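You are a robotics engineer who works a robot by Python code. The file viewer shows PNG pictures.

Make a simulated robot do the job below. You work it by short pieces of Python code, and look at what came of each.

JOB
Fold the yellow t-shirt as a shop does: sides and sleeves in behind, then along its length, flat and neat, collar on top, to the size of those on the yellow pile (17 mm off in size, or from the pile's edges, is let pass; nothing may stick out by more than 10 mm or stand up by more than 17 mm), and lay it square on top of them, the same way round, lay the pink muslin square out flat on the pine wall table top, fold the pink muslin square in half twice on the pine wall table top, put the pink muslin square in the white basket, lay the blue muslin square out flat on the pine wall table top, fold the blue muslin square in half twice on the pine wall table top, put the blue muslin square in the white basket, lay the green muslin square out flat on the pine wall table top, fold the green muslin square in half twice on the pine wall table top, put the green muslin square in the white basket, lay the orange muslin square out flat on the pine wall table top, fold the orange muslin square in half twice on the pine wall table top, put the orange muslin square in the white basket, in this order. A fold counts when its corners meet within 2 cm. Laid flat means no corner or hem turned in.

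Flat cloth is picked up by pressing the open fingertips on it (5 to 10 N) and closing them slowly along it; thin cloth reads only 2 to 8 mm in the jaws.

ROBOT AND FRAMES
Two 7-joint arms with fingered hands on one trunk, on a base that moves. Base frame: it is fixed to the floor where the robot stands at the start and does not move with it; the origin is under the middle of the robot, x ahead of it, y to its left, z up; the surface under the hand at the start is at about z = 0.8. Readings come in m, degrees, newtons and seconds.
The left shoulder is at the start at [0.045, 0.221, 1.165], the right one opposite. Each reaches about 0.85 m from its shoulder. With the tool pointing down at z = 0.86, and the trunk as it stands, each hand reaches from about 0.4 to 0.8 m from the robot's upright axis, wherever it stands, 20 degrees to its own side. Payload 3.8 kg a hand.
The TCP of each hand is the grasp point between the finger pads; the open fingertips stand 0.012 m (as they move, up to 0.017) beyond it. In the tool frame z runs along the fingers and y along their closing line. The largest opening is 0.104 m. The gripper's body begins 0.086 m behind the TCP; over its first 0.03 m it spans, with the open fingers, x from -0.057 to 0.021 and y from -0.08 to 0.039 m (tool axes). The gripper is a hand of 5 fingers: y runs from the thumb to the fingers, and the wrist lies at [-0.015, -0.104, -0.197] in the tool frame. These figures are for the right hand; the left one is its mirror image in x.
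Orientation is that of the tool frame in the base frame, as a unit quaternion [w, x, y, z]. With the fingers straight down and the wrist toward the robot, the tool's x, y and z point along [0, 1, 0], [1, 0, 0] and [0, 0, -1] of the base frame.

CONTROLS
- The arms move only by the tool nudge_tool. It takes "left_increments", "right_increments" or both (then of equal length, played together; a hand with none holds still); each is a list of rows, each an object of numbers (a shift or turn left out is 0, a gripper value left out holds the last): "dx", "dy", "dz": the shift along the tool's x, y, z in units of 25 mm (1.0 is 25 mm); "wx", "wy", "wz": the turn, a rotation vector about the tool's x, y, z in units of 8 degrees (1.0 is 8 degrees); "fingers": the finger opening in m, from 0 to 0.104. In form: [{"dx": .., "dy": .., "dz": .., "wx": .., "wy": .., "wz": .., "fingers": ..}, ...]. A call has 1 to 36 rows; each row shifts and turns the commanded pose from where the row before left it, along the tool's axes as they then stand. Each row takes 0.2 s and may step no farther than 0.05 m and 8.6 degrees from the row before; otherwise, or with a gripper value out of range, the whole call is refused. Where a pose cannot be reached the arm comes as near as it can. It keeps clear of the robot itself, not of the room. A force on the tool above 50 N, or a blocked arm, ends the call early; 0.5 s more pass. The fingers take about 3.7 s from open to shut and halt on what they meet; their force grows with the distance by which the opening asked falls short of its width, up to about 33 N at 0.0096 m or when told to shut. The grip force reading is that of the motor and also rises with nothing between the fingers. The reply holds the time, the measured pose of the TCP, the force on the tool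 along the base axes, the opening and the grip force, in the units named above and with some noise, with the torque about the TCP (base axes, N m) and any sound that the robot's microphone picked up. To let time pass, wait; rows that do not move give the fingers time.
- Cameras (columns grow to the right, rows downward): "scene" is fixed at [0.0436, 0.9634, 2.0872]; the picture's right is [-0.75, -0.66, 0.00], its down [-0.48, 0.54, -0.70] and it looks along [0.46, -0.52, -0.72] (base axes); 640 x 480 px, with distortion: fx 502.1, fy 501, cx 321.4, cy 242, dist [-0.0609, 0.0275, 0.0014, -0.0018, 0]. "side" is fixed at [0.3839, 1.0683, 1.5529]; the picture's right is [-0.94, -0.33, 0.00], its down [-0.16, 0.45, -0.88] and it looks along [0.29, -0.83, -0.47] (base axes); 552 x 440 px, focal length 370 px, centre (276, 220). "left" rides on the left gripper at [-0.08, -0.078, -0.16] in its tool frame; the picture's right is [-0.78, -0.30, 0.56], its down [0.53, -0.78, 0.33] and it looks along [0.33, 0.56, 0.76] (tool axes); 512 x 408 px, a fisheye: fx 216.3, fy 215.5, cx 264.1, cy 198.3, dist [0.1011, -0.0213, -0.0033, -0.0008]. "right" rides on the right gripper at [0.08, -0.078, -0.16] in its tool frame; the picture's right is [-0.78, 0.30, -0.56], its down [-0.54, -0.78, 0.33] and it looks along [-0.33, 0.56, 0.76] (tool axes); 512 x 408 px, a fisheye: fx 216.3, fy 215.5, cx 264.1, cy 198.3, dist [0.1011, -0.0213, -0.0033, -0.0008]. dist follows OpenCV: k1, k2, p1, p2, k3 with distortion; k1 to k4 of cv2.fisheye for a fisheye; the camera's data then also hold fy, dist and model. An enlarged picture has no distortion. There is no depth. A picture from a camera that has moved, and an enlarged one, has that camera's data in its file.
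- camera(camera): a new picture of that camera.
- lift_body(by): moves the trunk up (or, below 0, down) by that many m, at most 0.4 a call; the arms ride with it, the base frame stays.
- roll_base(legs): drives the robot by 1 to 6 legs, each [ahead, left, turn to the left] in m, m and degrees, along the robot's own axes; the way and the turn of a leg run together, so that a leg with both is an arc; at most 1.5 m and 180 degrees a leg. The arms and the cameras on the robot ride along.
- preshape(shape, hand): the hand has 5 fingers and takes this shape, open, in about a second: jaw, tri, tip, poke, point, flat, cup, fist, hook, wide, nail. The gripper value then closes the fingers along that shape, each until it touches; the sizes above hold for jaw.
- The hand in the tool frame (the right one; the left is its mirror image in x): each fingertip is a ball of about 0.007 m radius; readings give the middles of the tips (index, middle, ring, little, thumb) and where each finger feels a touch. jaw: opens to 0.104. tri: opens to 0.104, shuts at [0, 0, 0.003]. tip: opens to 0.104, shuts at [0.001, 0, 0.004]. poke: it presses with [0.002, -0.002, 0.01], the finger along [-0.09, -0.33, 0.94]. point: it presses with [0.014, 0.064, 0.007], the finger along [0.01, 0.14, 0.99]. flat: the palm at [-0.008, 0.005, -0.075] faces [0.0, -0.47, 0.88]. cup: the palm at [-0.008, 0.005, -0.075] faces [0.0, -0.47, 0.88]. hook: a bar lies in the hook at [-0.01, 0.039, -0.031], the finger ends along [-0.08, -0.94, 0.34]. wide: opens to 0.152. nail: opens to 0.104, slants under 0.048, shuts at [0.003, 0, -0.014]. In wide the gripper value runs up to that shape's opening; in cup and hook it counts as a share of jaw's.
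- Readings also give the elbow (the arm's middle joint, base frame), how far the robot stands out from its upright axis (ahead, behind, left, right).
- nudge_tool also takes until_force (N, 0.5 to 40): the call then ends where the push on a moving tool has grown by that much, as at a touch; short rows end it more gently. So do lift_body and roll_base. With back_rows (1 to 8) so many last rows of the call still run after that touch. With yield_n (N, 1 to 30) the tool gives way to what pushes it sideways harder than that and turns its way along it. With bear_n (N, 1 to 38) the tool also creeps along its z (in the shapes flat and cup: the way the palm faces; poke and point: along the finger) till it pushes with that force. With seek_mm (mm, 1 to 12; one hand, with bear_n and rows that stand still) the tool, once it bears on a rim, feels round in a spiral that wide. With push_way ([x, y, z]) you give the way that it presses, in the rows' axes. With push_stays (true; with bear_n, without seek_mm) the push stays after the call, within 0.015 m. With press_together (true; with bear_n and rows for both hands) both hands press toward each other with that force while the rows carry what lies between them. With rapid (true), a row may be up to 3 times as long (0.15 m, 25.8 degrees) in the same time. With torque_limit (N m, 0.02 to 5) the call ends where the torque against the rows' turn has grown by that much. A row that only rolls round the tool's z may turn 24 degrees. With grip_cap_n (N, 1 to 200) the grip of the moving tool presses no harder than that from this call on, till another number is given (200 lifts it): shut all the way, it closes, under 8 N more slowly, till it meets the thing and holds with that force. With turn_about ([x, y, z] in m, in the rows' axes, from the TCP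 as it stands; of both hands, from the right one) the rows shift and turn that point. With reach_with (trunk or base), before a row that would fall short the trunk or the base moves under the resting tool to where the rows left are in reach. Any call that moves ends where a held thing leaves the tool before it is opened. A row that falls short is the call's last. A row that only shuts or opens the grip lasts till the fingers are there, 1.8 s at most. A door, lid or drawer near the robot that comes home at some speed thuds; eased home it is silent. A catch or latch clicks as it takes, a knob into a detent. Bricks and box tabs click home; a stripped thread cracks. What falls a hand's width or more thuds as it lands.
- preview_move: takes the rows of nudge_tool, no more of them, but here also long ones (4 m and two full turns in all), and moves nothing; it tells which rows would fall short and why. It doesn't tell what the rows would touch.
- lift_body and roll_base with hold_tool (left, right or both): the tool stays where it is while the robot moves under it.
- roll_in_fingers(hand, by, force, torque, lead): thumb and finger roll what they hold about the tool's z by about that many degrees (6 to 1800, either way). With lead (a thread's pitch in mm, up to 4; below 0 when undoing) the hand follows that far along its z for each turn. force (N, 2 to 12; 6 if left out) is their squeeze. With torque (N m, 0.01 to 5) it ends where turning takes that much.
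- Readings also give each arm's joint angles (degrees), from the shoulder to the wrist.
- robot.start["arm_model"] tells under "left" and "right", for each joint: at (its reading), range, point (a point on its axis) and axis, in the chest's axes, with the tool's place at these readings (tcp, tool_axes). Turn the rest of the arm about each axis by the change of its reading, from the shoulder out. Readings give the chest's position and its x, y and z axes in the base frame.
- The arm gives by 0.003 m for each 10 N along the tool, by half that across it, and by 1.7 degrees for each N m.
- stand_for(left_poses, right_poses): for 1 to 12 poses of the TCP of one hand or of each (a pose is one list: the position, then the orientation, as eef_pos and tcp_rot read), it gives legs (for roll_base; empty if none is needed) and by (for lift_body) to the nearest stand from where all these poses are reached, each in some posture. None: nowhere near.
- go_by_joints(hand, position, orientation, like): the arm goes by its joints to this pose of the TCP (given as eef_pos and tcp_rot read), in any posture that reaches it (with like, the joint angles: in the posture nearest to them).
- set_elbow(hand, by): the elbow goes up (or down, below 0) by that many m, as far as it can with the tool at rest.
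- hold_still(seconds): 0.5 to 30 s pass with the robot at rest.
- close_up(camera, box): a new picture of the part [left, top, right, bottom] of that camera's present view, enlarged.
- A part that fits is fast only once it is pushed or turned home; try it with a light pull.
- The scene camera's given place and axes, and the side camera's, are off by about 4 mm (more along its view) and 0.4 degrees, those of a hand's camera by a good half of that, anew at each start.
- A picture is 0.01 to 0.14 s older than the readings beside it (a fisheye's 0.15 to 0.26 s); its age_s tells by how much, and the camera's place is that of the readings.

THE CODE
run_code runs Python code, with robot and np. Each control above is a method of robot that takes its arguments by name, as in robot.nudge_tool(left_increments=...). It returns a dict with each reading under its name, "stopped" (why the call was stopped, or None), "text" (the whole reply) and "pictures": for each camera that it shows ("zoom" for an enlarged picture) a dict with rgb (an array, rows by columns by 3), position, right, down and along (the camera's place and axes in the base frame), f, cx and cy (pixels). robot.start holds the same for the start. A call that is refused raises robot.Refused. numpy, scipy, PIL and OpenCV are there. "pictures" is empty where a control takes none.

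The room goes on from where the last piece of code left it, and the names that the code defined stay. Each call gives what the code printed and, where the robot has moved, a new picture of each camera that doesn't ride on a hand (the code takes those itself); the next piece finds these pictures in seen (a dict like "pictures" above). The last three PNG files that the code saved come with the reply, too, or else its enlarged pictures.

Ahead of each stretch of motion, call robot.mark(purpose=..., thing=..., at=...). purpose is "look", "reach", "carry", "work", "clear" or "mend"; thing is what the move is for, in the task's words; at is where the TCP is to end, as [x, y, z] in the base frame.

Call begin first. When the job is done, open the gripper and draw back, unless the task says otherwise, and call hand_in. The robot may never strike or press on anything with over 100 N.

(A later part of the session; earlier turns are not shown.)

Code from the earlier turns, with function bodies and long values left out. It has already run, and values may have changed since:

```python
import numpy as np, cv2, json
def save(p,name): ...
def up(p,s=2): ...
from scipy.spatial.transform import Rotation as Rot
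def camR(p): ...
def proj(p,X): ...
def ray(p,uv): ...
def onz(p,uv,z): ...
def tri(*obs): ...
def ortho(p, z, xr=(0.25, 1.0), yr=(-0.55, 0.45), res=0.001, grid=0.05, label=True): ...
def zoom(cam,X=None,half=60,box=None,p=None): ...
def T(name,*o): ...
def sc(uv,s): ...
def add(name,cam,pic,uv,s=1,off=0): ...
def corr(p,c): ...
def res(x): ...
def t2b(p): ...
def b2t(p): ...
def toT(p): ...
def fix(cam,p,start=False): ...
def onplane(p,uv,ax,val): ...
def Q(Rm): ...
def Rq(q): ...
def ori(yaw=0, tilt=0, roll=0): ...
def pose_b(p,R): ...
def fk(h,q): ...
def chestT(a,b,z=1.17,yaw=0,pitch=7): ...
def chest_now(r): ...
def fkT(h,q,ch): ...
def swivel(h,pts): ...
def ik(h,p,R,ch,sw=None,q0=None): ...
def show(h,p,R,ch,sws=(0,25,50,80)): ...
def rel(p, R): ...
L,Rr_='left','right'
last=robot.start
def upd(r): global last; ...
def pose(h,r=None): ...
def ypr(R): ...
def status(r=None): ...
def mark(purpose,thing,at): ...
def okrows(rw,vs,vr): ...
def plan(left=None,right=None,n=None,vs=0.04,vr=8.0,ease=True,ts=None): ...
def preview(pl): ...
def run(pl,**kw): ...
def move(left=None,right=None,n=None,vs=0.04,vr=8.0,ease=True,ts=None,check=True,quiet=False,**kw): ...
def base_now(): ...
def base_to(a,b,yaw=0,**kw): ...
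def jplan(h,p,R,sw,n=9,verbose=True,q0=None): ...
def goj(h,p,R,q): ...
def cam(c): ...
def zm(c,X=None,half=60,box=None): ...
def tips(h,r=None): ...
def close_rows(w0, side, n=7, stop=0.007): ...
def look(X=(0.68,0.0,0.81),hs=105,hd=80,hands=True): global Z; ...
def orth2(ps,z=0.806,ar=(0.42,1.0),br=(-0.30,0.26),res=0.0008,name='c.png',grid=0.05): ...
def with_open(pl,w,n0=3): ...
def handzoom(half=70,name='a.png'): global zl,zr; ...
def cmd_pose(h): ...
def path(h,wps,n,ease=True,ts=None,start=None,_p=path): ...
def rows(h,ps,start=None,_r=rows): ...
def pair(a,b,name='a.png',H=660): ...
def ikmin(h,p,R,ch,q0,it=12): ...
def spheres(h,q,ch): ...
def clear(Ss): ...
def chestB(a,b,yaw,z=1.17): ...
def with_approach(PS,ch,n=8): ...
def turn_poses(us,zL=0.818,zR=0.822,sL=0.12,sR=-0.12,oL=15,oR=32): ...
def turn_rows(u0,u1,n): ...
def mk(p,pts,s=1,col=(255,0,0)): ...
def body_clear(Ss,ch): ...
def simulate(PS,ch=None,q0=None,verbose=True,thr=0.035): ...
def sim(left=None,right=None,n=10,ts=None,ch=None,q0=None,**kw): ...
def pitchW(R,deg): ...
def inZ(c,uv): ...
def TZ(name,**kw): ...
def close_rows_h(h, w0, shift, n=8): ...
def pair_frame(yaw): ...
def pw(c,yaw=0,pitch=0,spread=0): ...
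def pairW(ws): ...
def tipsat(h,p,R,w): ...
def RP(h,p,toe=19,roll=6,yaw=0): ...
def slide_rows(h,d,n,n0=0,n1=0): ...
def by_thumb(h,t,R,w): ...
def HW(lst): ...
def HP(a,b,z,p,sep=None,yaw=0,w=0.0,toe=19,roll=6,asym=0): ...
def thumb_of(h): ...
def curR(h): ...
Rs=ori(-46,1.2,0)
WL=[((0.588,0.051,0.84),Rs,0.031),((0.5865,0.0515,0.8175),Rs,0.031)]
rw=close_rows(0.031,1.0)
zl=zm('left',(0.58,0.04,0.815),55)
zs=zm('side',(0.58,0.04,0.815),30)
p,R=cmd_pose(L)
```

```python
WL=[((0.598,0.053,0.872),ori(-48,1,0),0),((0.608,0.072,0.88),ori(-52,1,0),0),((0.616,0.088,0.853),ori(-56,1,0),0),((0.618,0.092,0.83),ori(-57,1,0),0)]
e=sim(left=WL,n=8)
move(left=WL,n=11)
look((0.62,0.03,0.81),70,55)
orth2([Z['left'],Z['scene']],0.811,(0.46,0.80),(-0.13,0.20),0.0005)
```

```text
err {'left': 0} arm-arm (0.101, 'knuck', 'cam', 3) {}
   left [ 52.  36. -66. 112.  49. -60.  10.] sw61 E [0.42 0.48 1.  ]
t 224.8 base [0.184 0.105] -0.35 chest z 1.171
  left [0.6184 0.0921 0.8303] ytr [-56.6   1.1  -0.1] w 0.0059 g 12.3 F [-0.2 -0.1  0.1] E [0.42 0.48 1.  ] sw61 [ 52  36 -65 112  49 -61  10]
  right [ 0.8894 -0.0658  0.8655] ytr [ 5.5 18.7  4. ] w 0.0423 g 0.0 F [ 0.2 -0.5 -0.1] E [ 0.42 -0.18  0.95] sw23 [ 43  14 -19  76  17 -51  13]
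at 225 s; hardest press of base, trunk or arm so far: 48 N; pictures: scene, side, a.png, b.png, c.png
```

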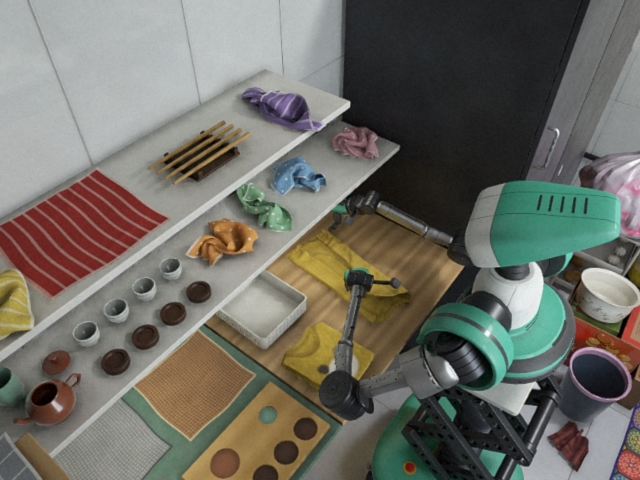

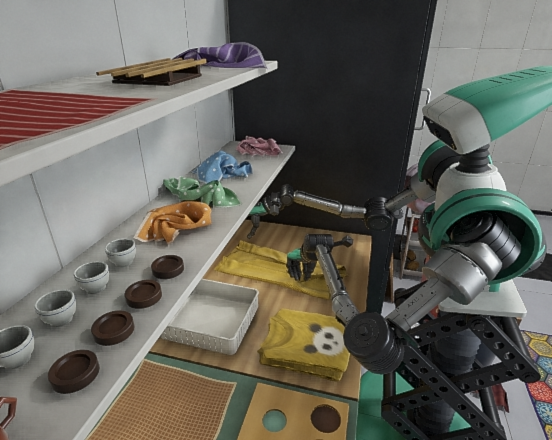

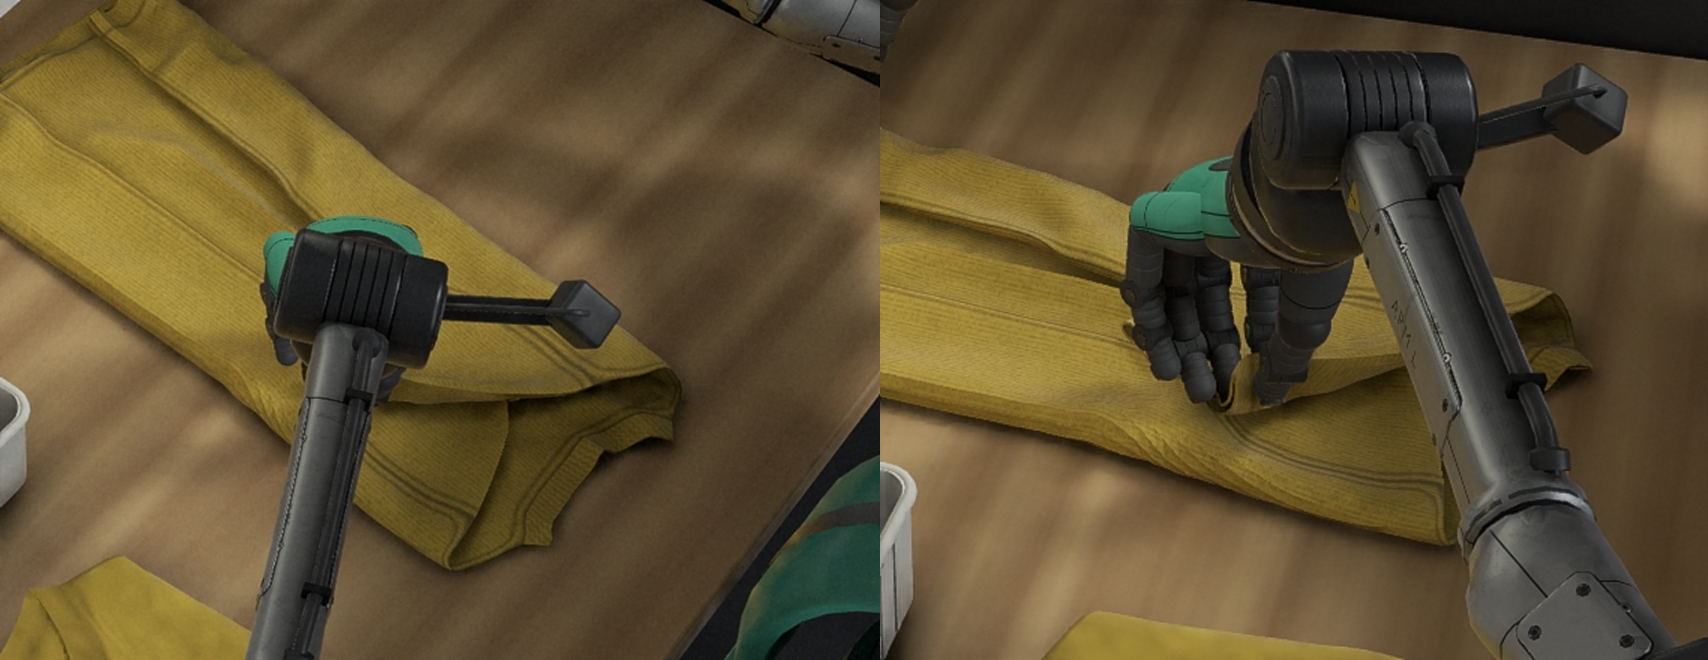

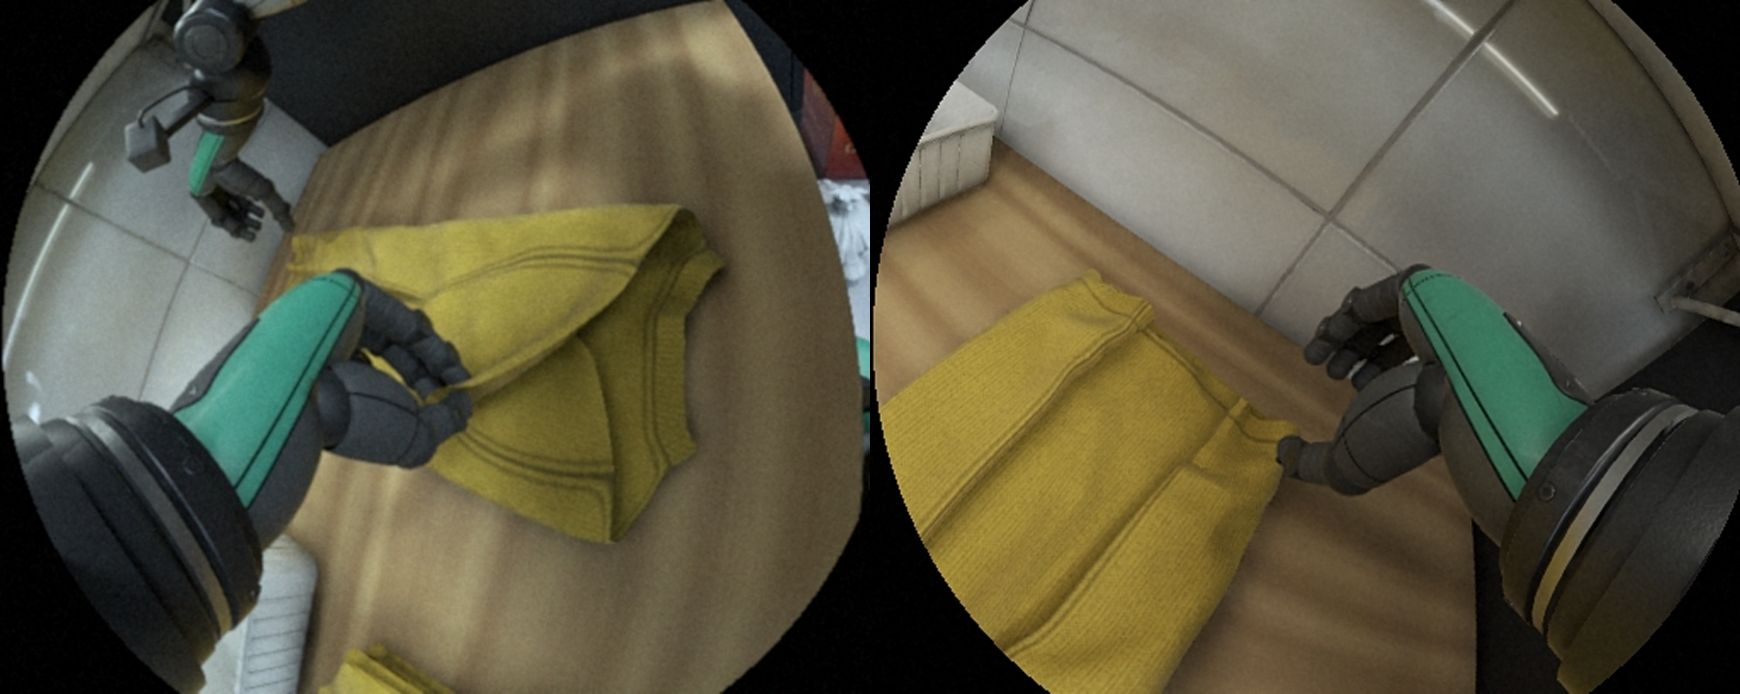

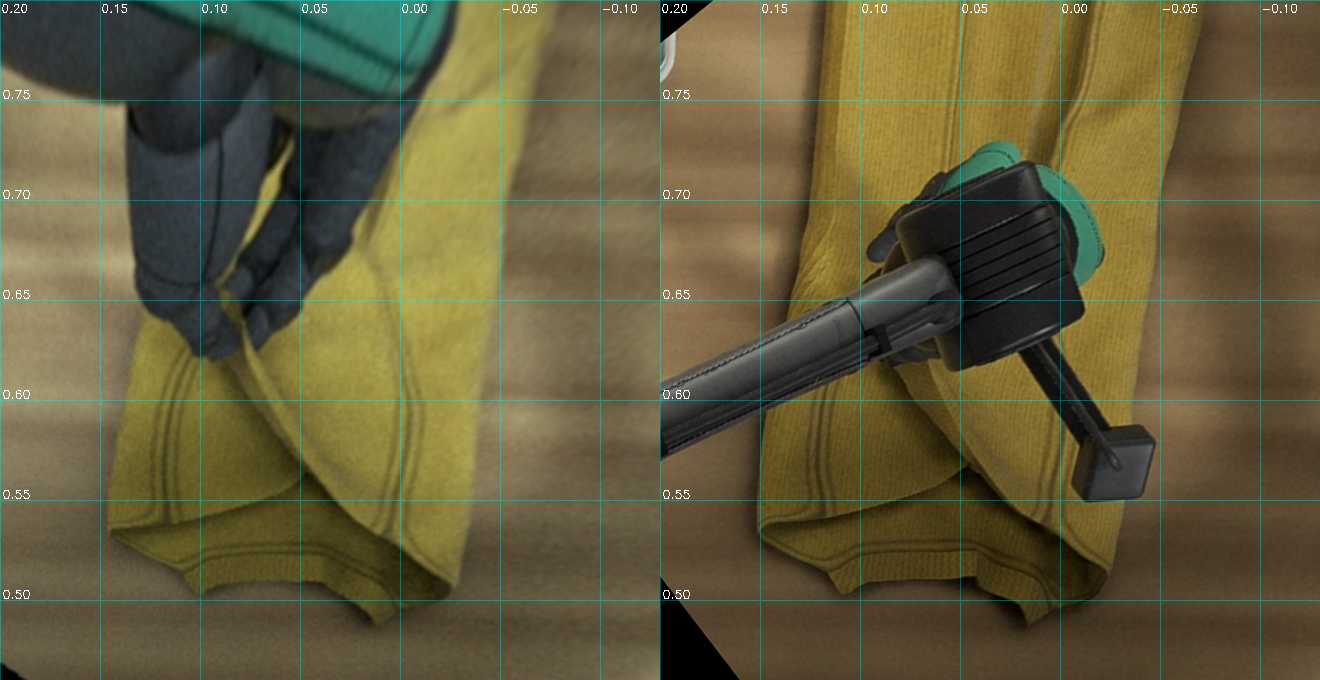

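```python
Rs=ori(-57,-2,0)
move(left=[((0.620,0.098,0.8235),Rs,0)],n=2,quiet=True)
p,R=cmd_pose(L); y=R[:,1].copy(); y[2]=0
move(left=[(p-0.018*y+[0,0,0.001],Rs,0.04)],n=7,ease=False)
look((0.62,0.03,0.81),70,55)
```

```text
t 227.8 base [0.184 0.105] -0.35 chest z 1.171
  left [0.6098 0.113  0.8241] ytr [-57.   -2.2   0.4] w 0.0388 g 0.1 F [0.1 0.1 0. ] E [0.41 0.49 1.  ] sw62 [ 51  39 -65 114  50 -63   9]
  right [ 0.8894 -0.0658  0.8655] ytr [ 5.5 18.7  4. ] w 0.0423 g 0.1 F [ 0.3 -0.5 -0.1] E [ 0.42 -0.18  0.95] sw23 [ 43  14 -19  76  17 -51  13]
at 228 s; hardest press of base, trunk or arm so far: 48 N; pictures: scene, side, a.png, b.png
```

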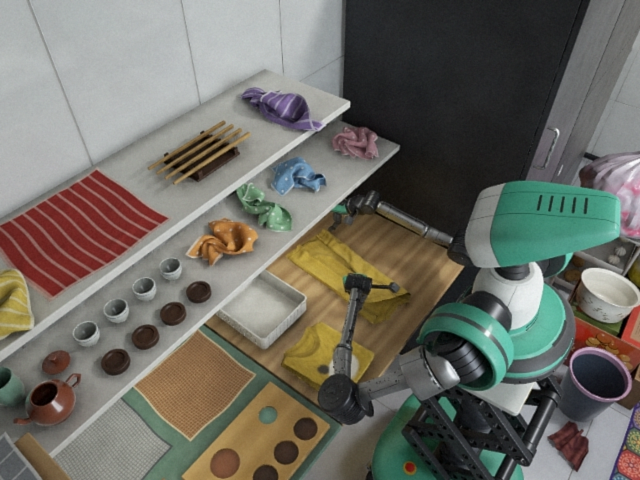

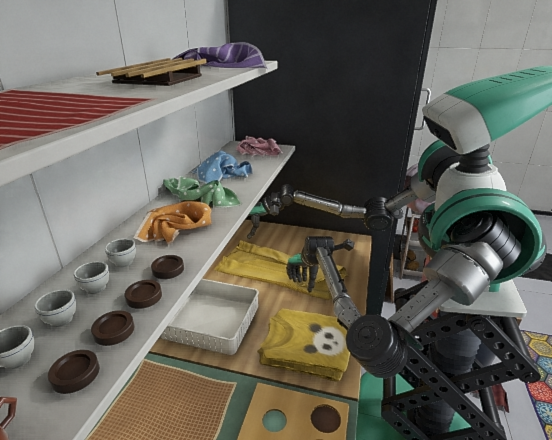

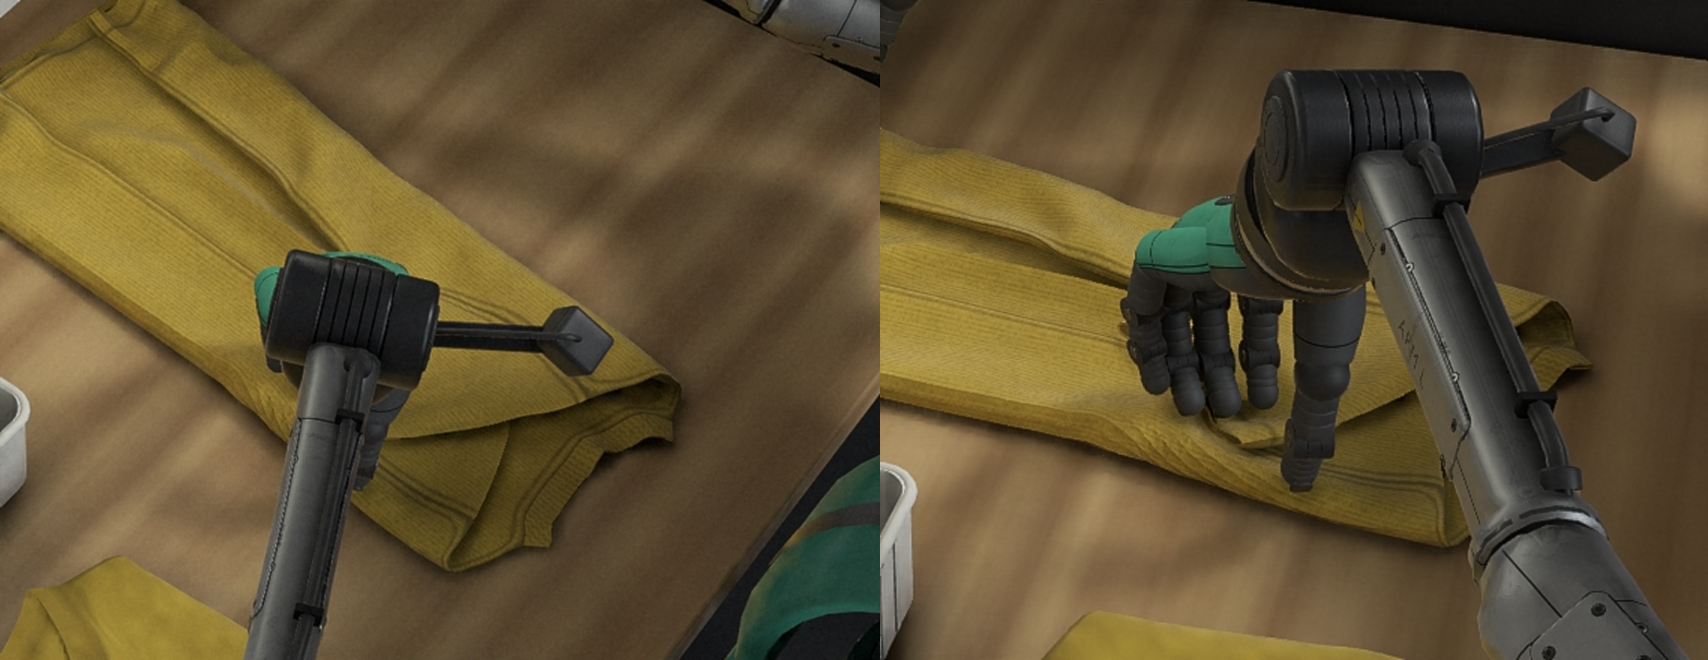

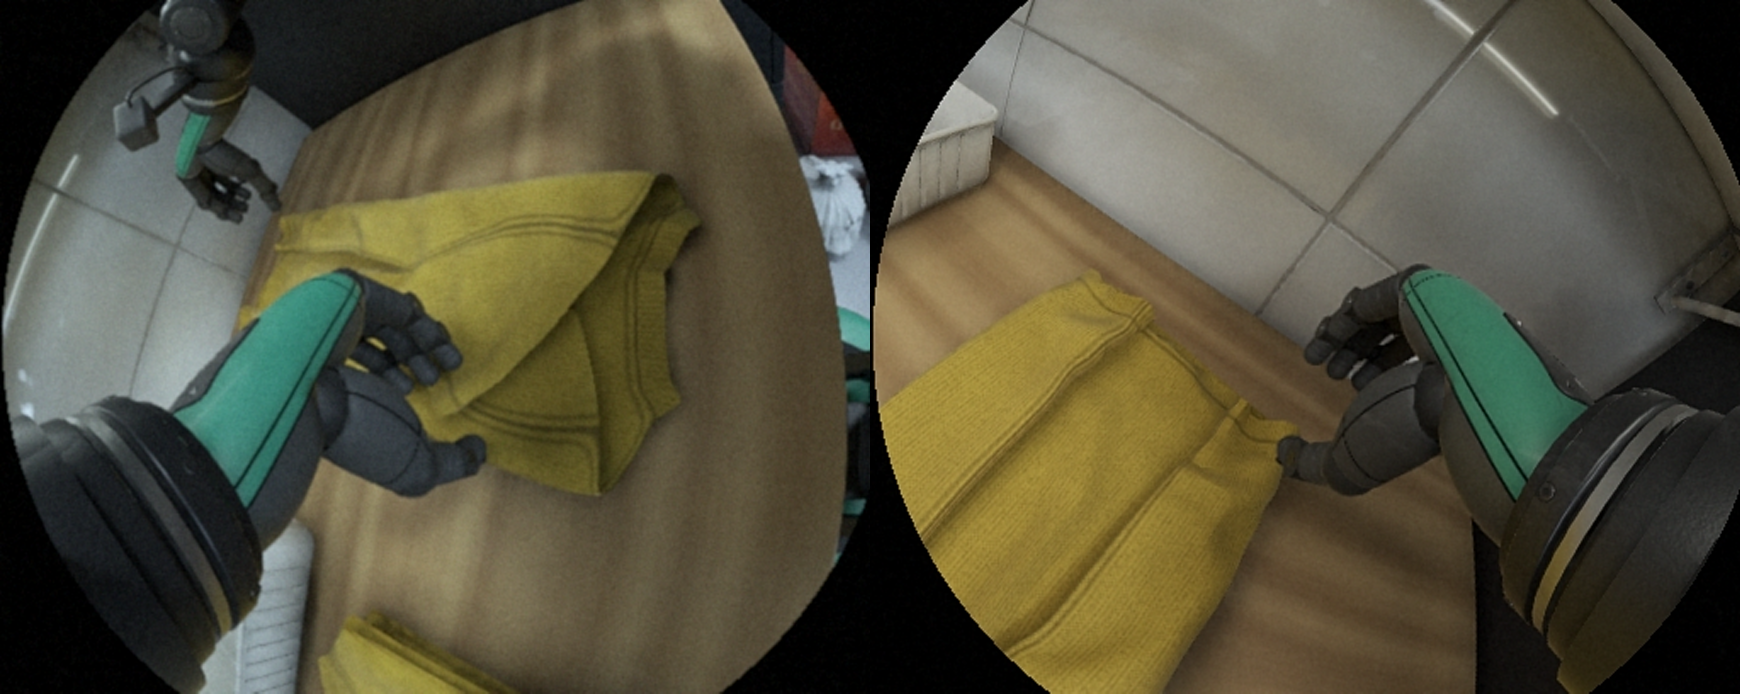

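```python
Zs=zm('scene',(0.72,0.03,0.81),110)
orth2([Z['right'],Zs],0.809,(0.46,0.98),(-0.13,0.20),0.0006)
for ba,bb,asym,tl in ((0.205,0.10,8,-2),(0.205,0.08,8,-2),(0.205,0.08,12,0),(0.21,0.07,14,0)):
    print(ba,bb,asym,tl)
    ch=chestB(ba,bb,0)
    sim(left=[((0.75,0.10,0.88),ori(-40,8,0),0.04),((0.90,0.075,0.85),ori(-19-asym-5,tl+5,-3),0.04),((0.926,0.074,0.813),ori(-19-asym-5,tl,-3),0.04)],
        right=[((0.90,-0.06,0.86),ori(5,15,3),0.04),((0.905,-0.058,0.845),ori(19-asym-5,tl+5,3),0.04),((0.911,-0.056,0.816),ori(19-asym-5,tl,3),0.04)],n=15,ch=ch,thr=0.05)
```

```text
0.205 0.1 8 -2
err {'left': 0.0264, 'right': 0.0002} arm-arm (0.006, 'cam', 'cam', 13) {('left', 'shelf'): (0.007, 'wrist', 8), ('left', 'wall'): (0.031, 'knuck', 13), ('right', 'fridge'): (0.037, 'elbow', 0), ('right', 'shelf'): (0.029, 'wrist', 8), ('right', 'wall'): (0.037, 'knuck', 14)}
   left [ 76.  -7. -53.  19.  56. -46. -12.] sw48 E [0.52 0.26 1.08]
   right [ 58.   7. -22.  49.  21. -61.   7.] sw22 E [ 0.49 -0.15  1.01]
0.205 0.08 8 -2
err {'left': 0.022, 'right': 0.0002} arm-arm (0.003, 'cam', 'cam', 13) {('left', 'shelf'): (0.007, 'wrist', 8), ('left', 'wall'): (0.024, 'knuck', 13), ('right', 'fridge'): (0.02, 'elbow', 0), ('right', 'shelf'): (0.029, 'wrist', 9), ('right', 'wall'): (0.037, 'knuck', 14)}
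   left [ 77.  -6. -55.  19.  60. -46. -14.] sw51 E [0.52 0.25 1.08]
   right [ 59.   5. -23.  48.  19. -61.   8.] sw21 E [ 0.49 -0.16  1.01]
0.205 0.08 12 0
err {'left': 0.0197, 'right': 0.0002} arm-arm (0.009, 'cam', 'cam', 13) {('left', 'shelf'): (0.009, 'wrist', 8), ('left', 'wall'): (0.023, 'knuck', 13), ('right', 'fridge'): (0.019, 'elbow', 0), ('right', 'shelf'): (0.033, 'wrist', 8), ('right', 'wall'): (0.041, 'knuck', 14)}
   left [ 77.  -7. -55.  15.  66. -44. -24.] sw51 E [0.52 0.24 1.09]
   right [ 56.   5. -22.  52.  14. -61.  14.] sw21 E [ 0.49 -0.16  1.  ]
0.21 0.07 14 0
err {'left': 0.0193, 'right': 0.0002} arm-arm (0.01, 'cam', 'cam', 13) {('left', 'shelf'): (0.008, 'wrist', 8), ('left', 'wall'): (0.023, 'knuck', 13), ('right', 'fridge'): (0.01, 'elbow', 0), ('right', 'shelf'): (0.033, 'wrist', 9), ('right', 'wall'): (0.042, 'knuck', 14)}
   left [ 75.  -1. -56.  25.  66. -47. -22.] sw52 E [0.53 0.26 1.07]
   right [ 55.   4. -22.  54.  11. -62.  18.] sw20 E [ 0.49 -0.16  0.99]
at 228 s; hardest press of base, trunk or arm so far: 48 N; pictures: c.png
```

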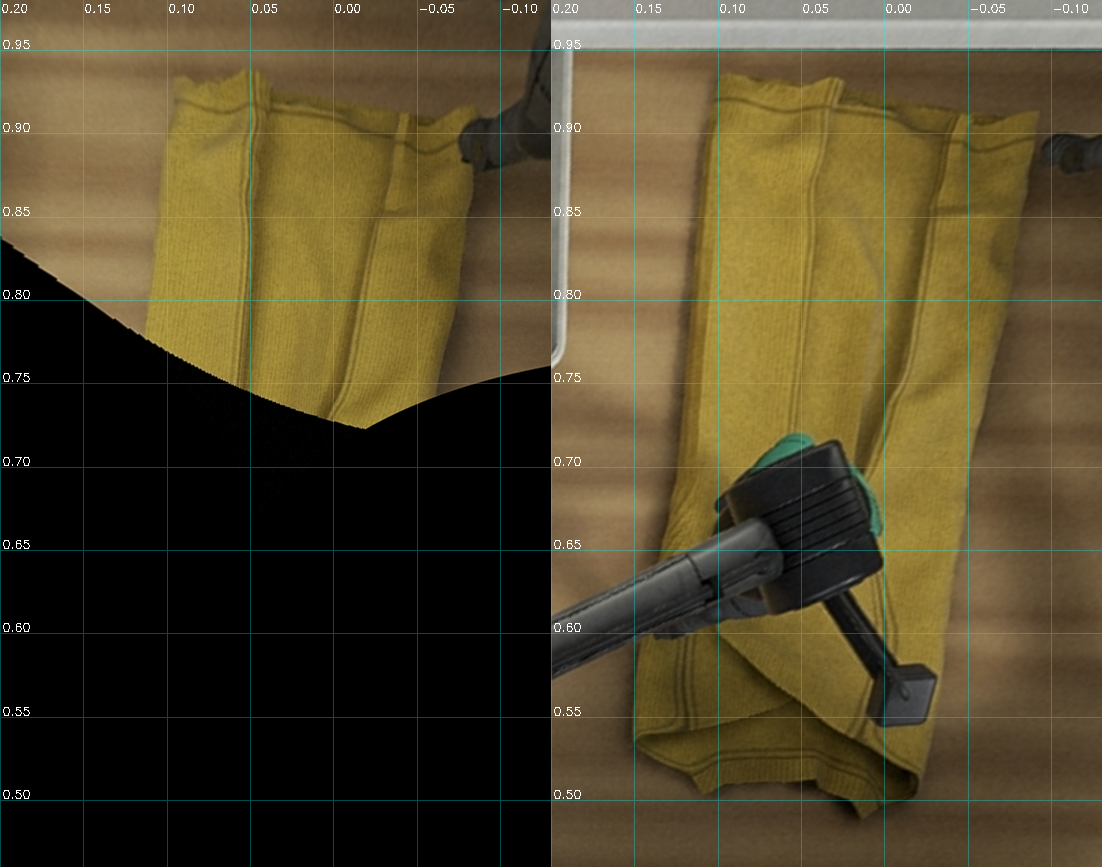

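```python
for yw in (-57,-70,-85):
    print(yw)
    e=sim(left=[((0.605,0.07,0.85),ori(yw,1,0),0.07),((0.60,0.06,0.818),ori(yw,1,0),0.07),((0.535,0.052,0.818),ori(yw+4,1,0),0.07),((0.54,0.06,0.86),ori(yw+4,1,0),0.07)],n=12,thr=0.05)
q0=e[3]
for asym,tl in ((8,-2),(12,-2)):
    sim(left=[((0.72,0.11,0.88),ori(-45,8,0),0.04),((0.845,0.095,0.85),ori(-19-asym-4,tl+5,-3),0.04),((0.862,0.092,0.813),ori(-19-asym-4,tl,-3),0.04)],
        right=[((0.87,-0.06,0.86),ori(5,15,3),0.04),((0.855,-0.042,0.845),ori(19-asym-4,tl+5,3),0.04),((0.85,-0.04,0.816),ori(19-asym-4,tl,3),0.04)],n=15,q0=q0,thr=0.05)
```

```text
-57
err {'left': 0.0002} arm-arm (0.107, 'palm', 'cam', 2) {('right', 'fridge'): (0.042, 'elbow', 0), ('right', 'shelf'): (0.047, 'wrist', 0)}
   left [ 48.  33. -67. 127.  36. -72.  27.] sw55 E [0.41 0.47 0.98]
-70
err {'left': 0.0002} arm-arm (0.104, 'palm', 'cam', 2) {('right', 'fridge'): (0.042, 'elbow', 0), ('right', 'shelf'): (0.047, 'wrist', 0)}
   left [ 51.  35. -67. 124.  48. -67.  12.] sw58 E [0.42 0.47 0.99]
-85
err {'left': 0} arm-arm (0.101, 'palm', 'cam', 5) {('right', 'fridge'): (0.042, 'elbow', 0), ('right', 'shelf'): (0.047, 'wrist', 0)}
   left [ 55.  35. -67. 119.  63. -64.  -7.] sw61 E [0.43 0.47 1.  ]
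err {'left': 0.0001, 'right': 0.0002} arm-arm (-0.003, 'cam', 'cam', 14) {('left', 'shelf'): (0.015, 'wrist', 11), ('right', 'fridge'): (0.041, 'elbow', 0), ('right', 'shelf'): (0.029, 'wrist', 9)}
   left [ 71.   2. -59.  38.  55. -51.  -1.] sw53 E [0.5  0.31 1.05]
   right [ 49.  11. -23.  67.  20. -68.  10.] sw23 E [ 0.44 -0.16  0.97]
err {'left': 0.0001, 'right': 0.0001} arm-arm (-0.001, 'cam', 'cam', 14) {('left', 'shelf'): (0.014, 'wrist', 10), ('right', 'fridge'): (0.041, 'elbow', 0), ('right', 'shelf'): (0.029, 'wrist', 9)}
   left [ 72.   1. -59.  35.  59. -51.  -8.] sw53 E [0.5  0.31 1.06]
   right [ 48.  10. -22.  67.  16. -69.  15.] sw22 E [ 0.44 -0.15  0.97]
at 228 s; hardest press of base, trunk or arm so far: 48 N; pictures: none, as the robot has not moved
```

```python
mark('work','yellow t-shirt: draw the strip nearer',(0.535,0.058,0.816))
Rs=ori(-66,1,0)
move(left=[((0.606,0.10,0.848),ori(-60,0,0),0.05),((0.598,0.066,0.842),Rs,0.066),((0.597,0.062,0.819),Rs,0.066)],n=8,quiet=True)
run({'left_increments':[{}]*5},bear_n=3); status()
p,R=cmd_pose(L)
pl=plan(left=[((p[0]-0.065,p[1]-0.001,p[2]),ori(-63,1,0),0.066)],n=9)
run(pl,bear_n=3); status()
look((0.65,0.03,0.81),110,85)
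orth2([Z['right'],Z['scene']],0.809,(0.40,0.92),(-0.13,0.20),0.0006)
```

```text
t 231.3 base [0.184 0.105] -0.35 chest z 1.17
  left [0.5973 0.0624 0.8154] ytr [-66.1   1.2   0.1] w 0.0661 g 0.0 F [0.  0.3 2.3] E [0.42 0.46 0.99] sw60 [ 52  33 -68 110  52 -58   2]
  right [ 0.8893 -0.0658  0.8656] ytr [ 5.5 18.7  4. ] w 0.0423 g 0.1 F [ 0.2 -0.5 -0.1] E [ 0.42 -0.18  0.95] sw23 [ 43  14 -19  76  17 -51  13]
t 233.5 base [0.184 0.105] -0.35 chest z 1.17
  left [0.5324 0.0608 0.8149] ytr [-63.    1.4   0.2] w 0.0651 g 0.1 F [ 1.3 -0.1  3.4] E [0.4  0.48 0.98] sw57 [ 46  36 -70 123  40 -62  15]
  right [ 0.8893 -0.0659  0.8656] ytr [ 5.5 18.7  4. ] w 0.0423 g 0.1 F [ 0.3 -0.6  0. ] E [ 0.42 -0.18  0.95] sw23 [ 43  14 -19  76  17 -51  13]
at 234 s; hardest press of base, trunk or arm so far: 48 N; pictures: scene, side, a.png, b.png, c.png
```

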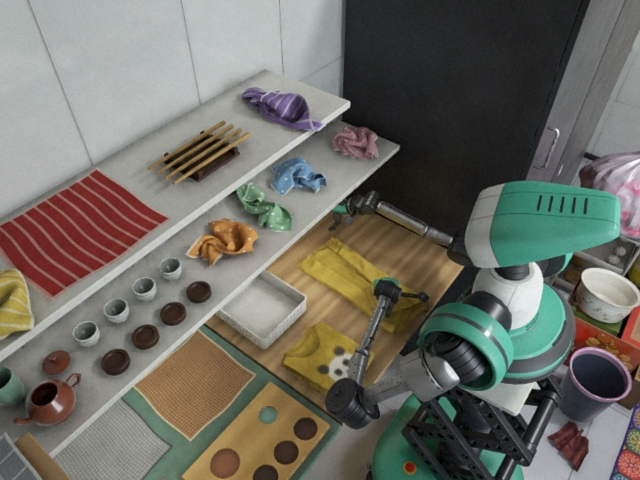

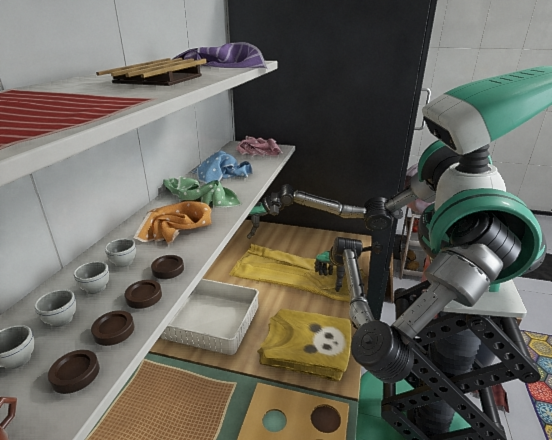

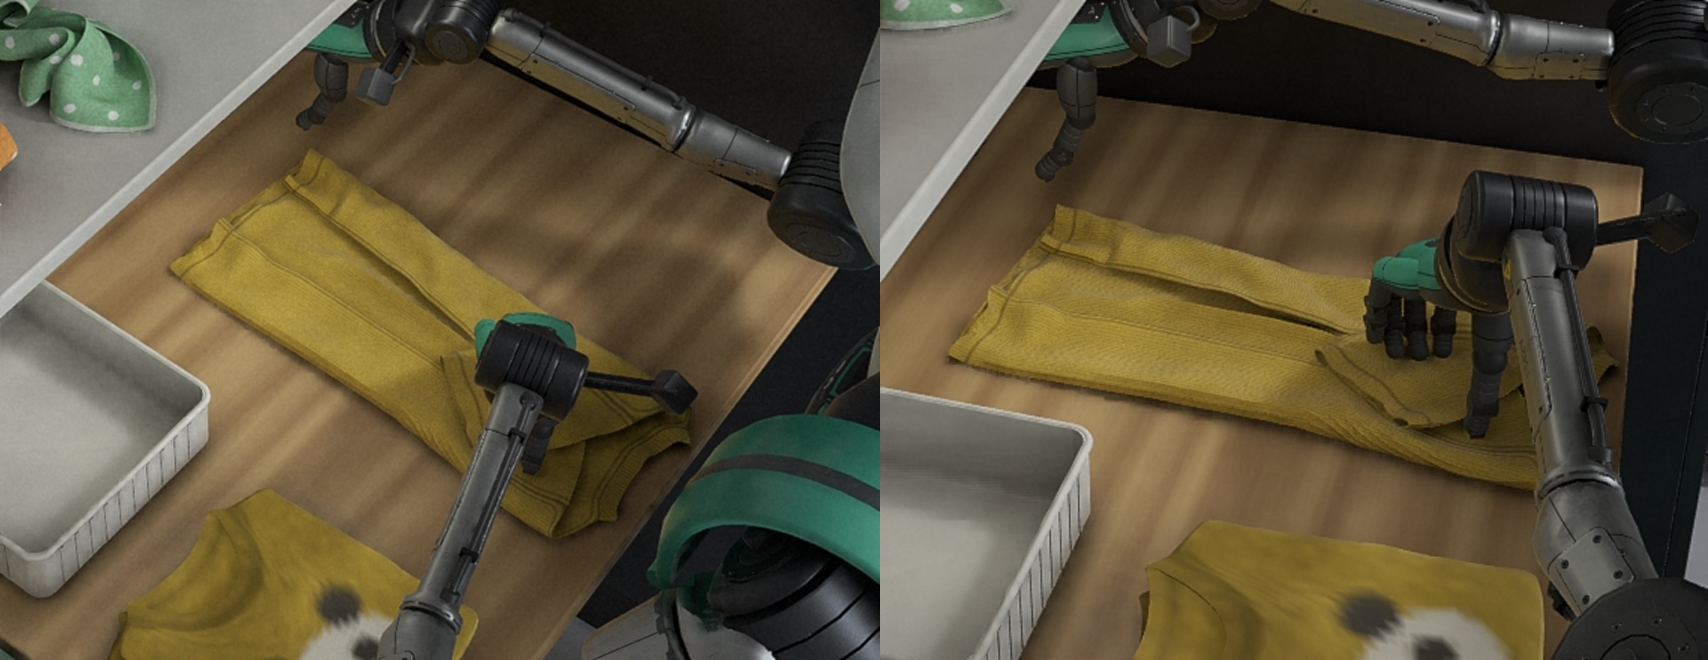

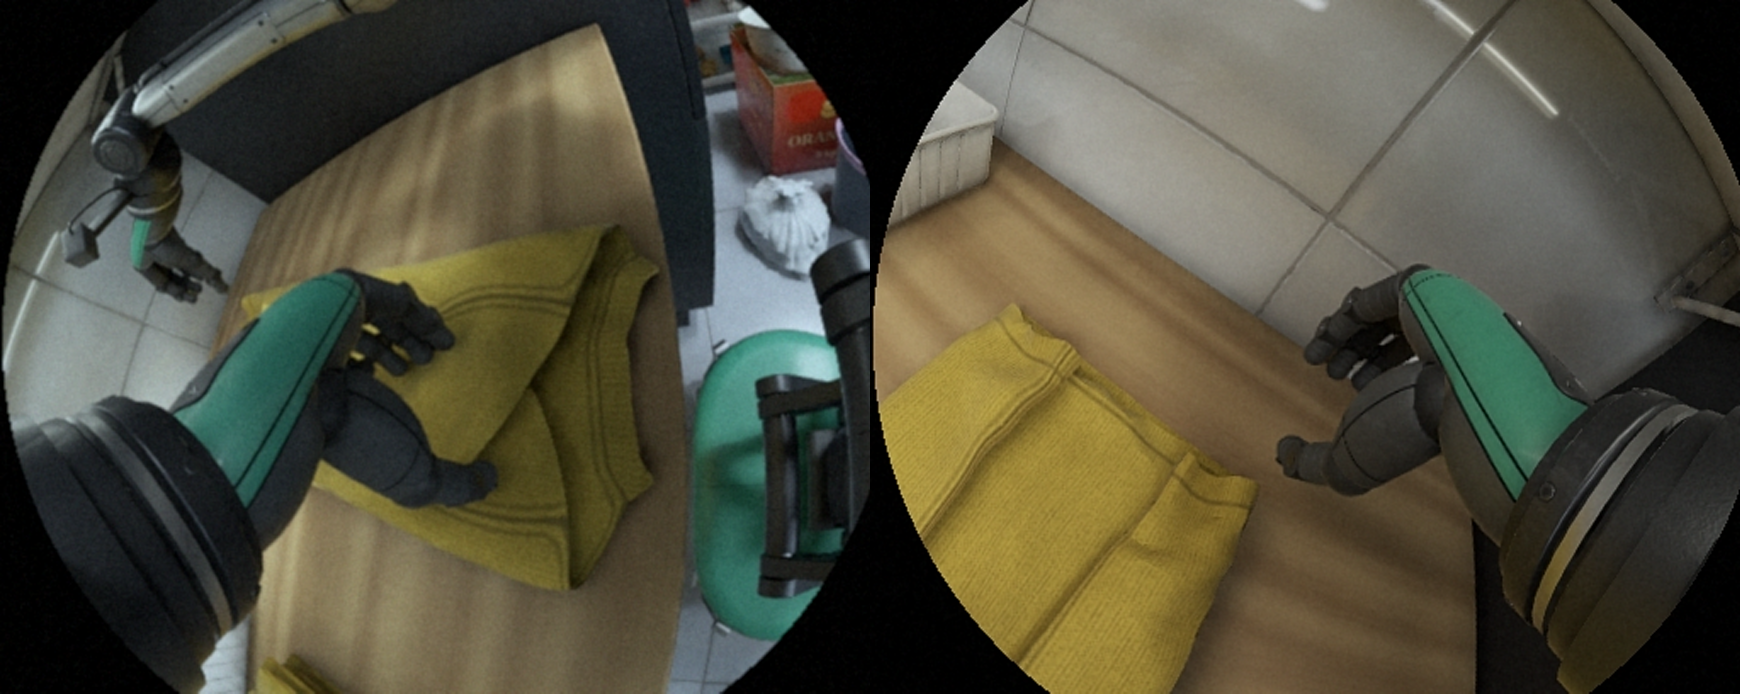

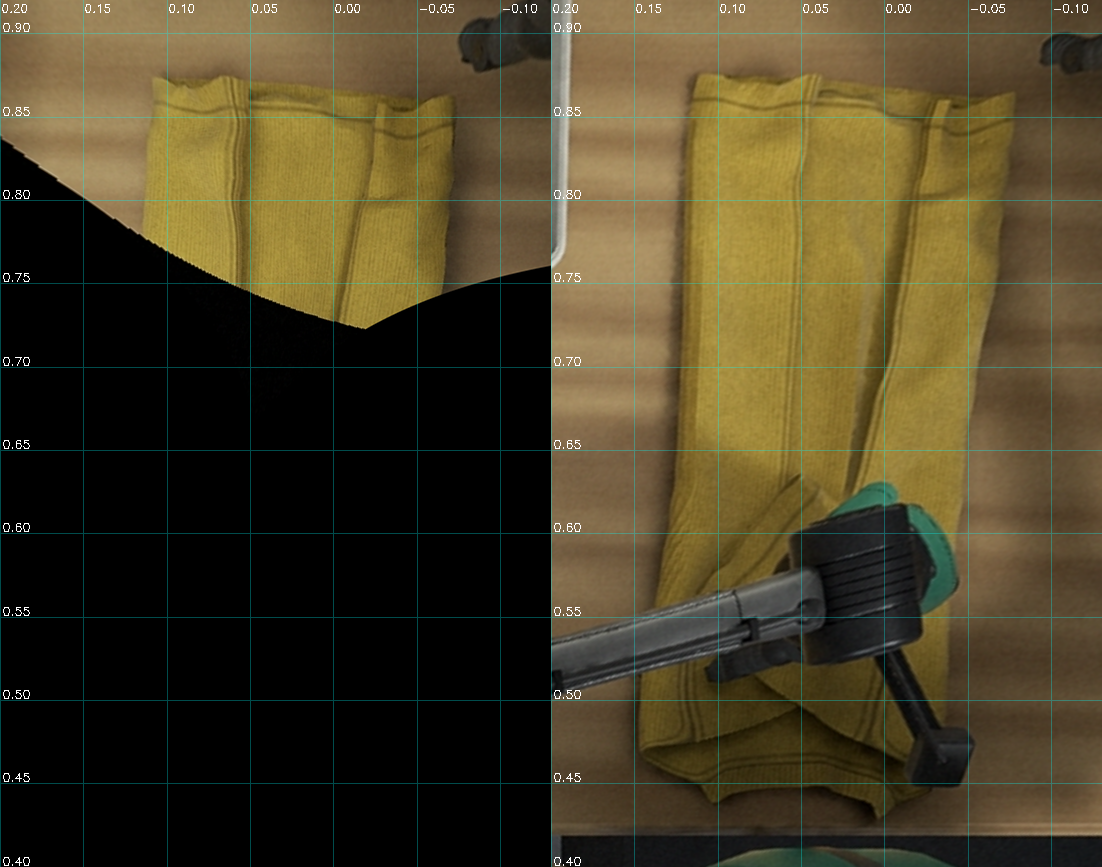

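```python
TZ('hemL',scene=(167,267),side=(948,359),right=(1013,303))
TZ('hemR',scene=(313,149),side=(1058,204),right=(1258,482))
TZ('colL',scene=(617,521),left=(655,488)); TZ('colR',scene=(690,444),side=(1620,365),left=(659,272)); TZ('shL',scene=(553,538),left=(570,590))
def RH(h,p,yaw=-4.5,tl=(20,14),rl=(12,6)):
    s=1 if h==L else -1; i=0 if h==L else 1
    return Rot.from_euler('z',yaw,degrees=True).as_matrix()@pitchW(ori(-s*tl[i],0,-s*rl[i]),p)
for h,t in((L,(0.8455,0.088,0.810)),(Rr_,(0.835,-0.05,0.813))):
    for p in(-6,-9):
        w=by_thumb(h,t,RH(h,p),0.034); print(h,p,w[0].round(3),ypr(w[1]).round(0),tipsat(h,*w).tolist())
```

```text
hemL [0.8768 0.1108 0.8042] [array([0.9, 1.4]), array([-1. , -1.1]), array([ 0.2, -0.1])]
hemR [ 0.8539 -0.0658  0.8248] [array([-0.5, -0.4]), array([0.5, 0.2]), array([-0.2,  0.5])]
colL [0.4373 0.099  0.8032] [array([1.1, 0.5]), array([-1.7,  0.4])]
colR [ 0.4291 -0.0002  0.8039] [array([ 0.9, -0.4]), array([1.8, 0.5]), array([-2.6,  1.2])]
shL [0.4689 0.1443 0.8061] [array([-0.2, -0.1]), array([0.5, 0. ])]
left -6 [0.868 0.078 0.809] [-23.  -6. -14.] [[0.887, 0.062, 0.805], [0.894, 0.077, 0.801], [0.902, 0.093, 0.8], [0.909, 0.109, 0.811], [0.846, 0.088, 0.81]]
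left -9 [0.868 0.078 0.808] [-22.  -9. -15.] [[0.887, 0.062, 0.802], [0.893, 0.077, 0.798], [0.901, 0.093, 0.797], [0.909, 0.109, 0.808], [0.846, 0.088, 0.81]]
right -6 [ 0.86  -0.046  0.812] [ 9. -6.  7.] [[0.882, -0.036, 0.807], [0.884, -0.052, 0.805], [0.889, -0.069, 0.806], [0.892, -0.086, 0.819], [0.835, -0.05, 0.813]]
right -9 [ 0.86  -0.046  0.811] [ 8. -9.  8.] [[0.882, -0.036, 0.804], [0.884, -0.052, 0.802], [0.888, -0.069, 0.803], [0.892, -0.086, 0.816], [0.835, -0.05, 0.813]]
at 234 s; hardest press of base, trunk or arm so far: 48 N; pictures: none, as the robot has not moved
```

```python
gL=by_thumb(L,(0.847,0.088,0.8125),RH(L,1),0.034); gR=by_thumb(Rr_,(0.834,-0.047,0.816),RH(Rr_,-1),0.034)
print(tipsat(L,*gL).tolist(),tipsat(Rr_,*gR).tolist())
WL=[((0.54,0.065,0.855),ori(-60,2,0),0.06),((0.70,0.10,0.88),RH(L,10,-15),0.04),(gL[0]+[-0.015,0.003,0.035],RH(L,8),0.034),(gL[0]+[0,0,0.014],RH(L,2),0.034)]
pR,RR_=cmd_pose(Rr_)
WR=[(pR,RR_,0.04),((pR+gR[0])/2+[0,0,0.018],RH(Rr_,10),0.036),(gR[0]+[0,0,0.028],RH(Rr_,4),0.034),(gR[0]+[0,0,0.014],RH(Rr_,0),0.034)]
e=sim(left=WL,right=WR,n=20,thr=0.045)
cL=gL[0]-0.017*gL[1][:,1]; cR=gR[0]-0.017*gR[1][:,1]; print(cL,cR)
def FW(lst):
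    return dict(left=[(cL+[da,db,dz],RH(L,1+p),0.0) for da,db,dz,p in lst],right=[(cR+[da,db,dz],RH(Rr_,-1+p),0.0) for da,db,dz,p in lst])
e2=sim(**FW([(0,0,0,0),(-0.012,0.001,0.045,9),(-0.04,0.003,0.095,17),(-0.075,0.006,0.135,23)]),n=16,q0=e[3],thr=0.045)
```

```text
[[0.889, 0.062, 0.813], [0.896, 0.077, 0.809], [0.904, 0.093, 0.81], [0.91, 0.109, 0.821], [0.847, 0.088, 0.812]] [[0.881, -0.033, 0.814], [0.884, -0.049, 0.812], [0.888, -0.066, 0.814], [0.89, -0.083, 0.827], [0.834, -0.047, 0.816]]
err {'left': 0.0002, 'right': 0.0001} arm-arm (0.014, 'cam', 'cam', 19) {('left', 'shelf'): (0.028, 'wrist', 15), ('right', 'fridge'): (0.04, 'elbow', 3), ('right', 'shelf'): (0.028, 'wrist', 10)}
   left [ 70.   3. -55.  40.  55. -49.   6.] sw50 E [0.5  0.32 1.05]
   right [ 50.  12. -22.  66.  26. -66.   7.] sw24 E [ 0.44 -0.16  0.97]
[0.8544 0.0851 0.8146] [ 0.842  -0.0459  0.8179]
err {'left': 0.0002, 'right': 0.0002} arm-arm (0.021, 'cam', 'cam', 0) {('left', 'shelf'): (0.02, 'wrist', 8), ('right', 'fridge'): (0.002, 'elbow', 15), ('right', 'shelf'): (0.027, 'palm', 15)}
   left [ 56.  28. -54. 102.  27. -56.  36.] sw54 E [0.45 0.44 1.  ]
   right [ 29.  22. -18. 115.  16. -71.  18.] sw27 E [ 0.36 -0.22  0.92]
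at 234 s; hardest press of base, trunk or arm so far: 48 N; pictures: none, as the robot has not moved
```

```python
mark('reach','hem corners of the yellow t-shirt',(0.864,0.018,0.813))
move(left=WL,right=WR,n=14)
look((0.85,0.02,0.81),55,45)
for c in('left','right'):
    pass
orth2([Z['left'],Z['right']],0.808,(0.78,0.94),(-0.12,0.16),0.0004,grid=0.02)
print(tips(L).round(3),tips(Rr_).round(3))
```

```text
t 237.7 base [0.184 0.105] -0.35 chest z 1.171
  left [0.8699 0.0782 0.8265] ytr [-24.7   1.5 -11.5] w 0.035 g 0.0 F [ 0.4 -0.4 -0.3] E [0.5  0.31 1.04] sw48 [ 69   2 -53  40  54 -49   5]
  right [ 0.8593 -0.043   0.831 ] ytr [9.7 0.2 6. ] w 0.0353 g 0.0 F [-0.1 -0.5  0.1] E [ 0.44 -0.16  0.98] sw24 [ 50  12 -22  66  26 -66   6]
[[0.889 0.063 0.824]
 [0.896 0.077 0.821]
 [0.905 0.093 0.822]
 [0.912 0.107 0.83 ]
 [0.847 0.088 0.823]] [[ 0.882 -0.033  0.828]
 [ 0.886 -0.049  0.826]
 [ 0.889 -0.065  0.827]
 [ 0.893 -0.083  0.839]
 [ 0.835 -0.047  0.828]]
at 238 s; hardest press of base, trunk or arm so far: 48 N; pictures: scene, side, a.png, b.png, c.png
```

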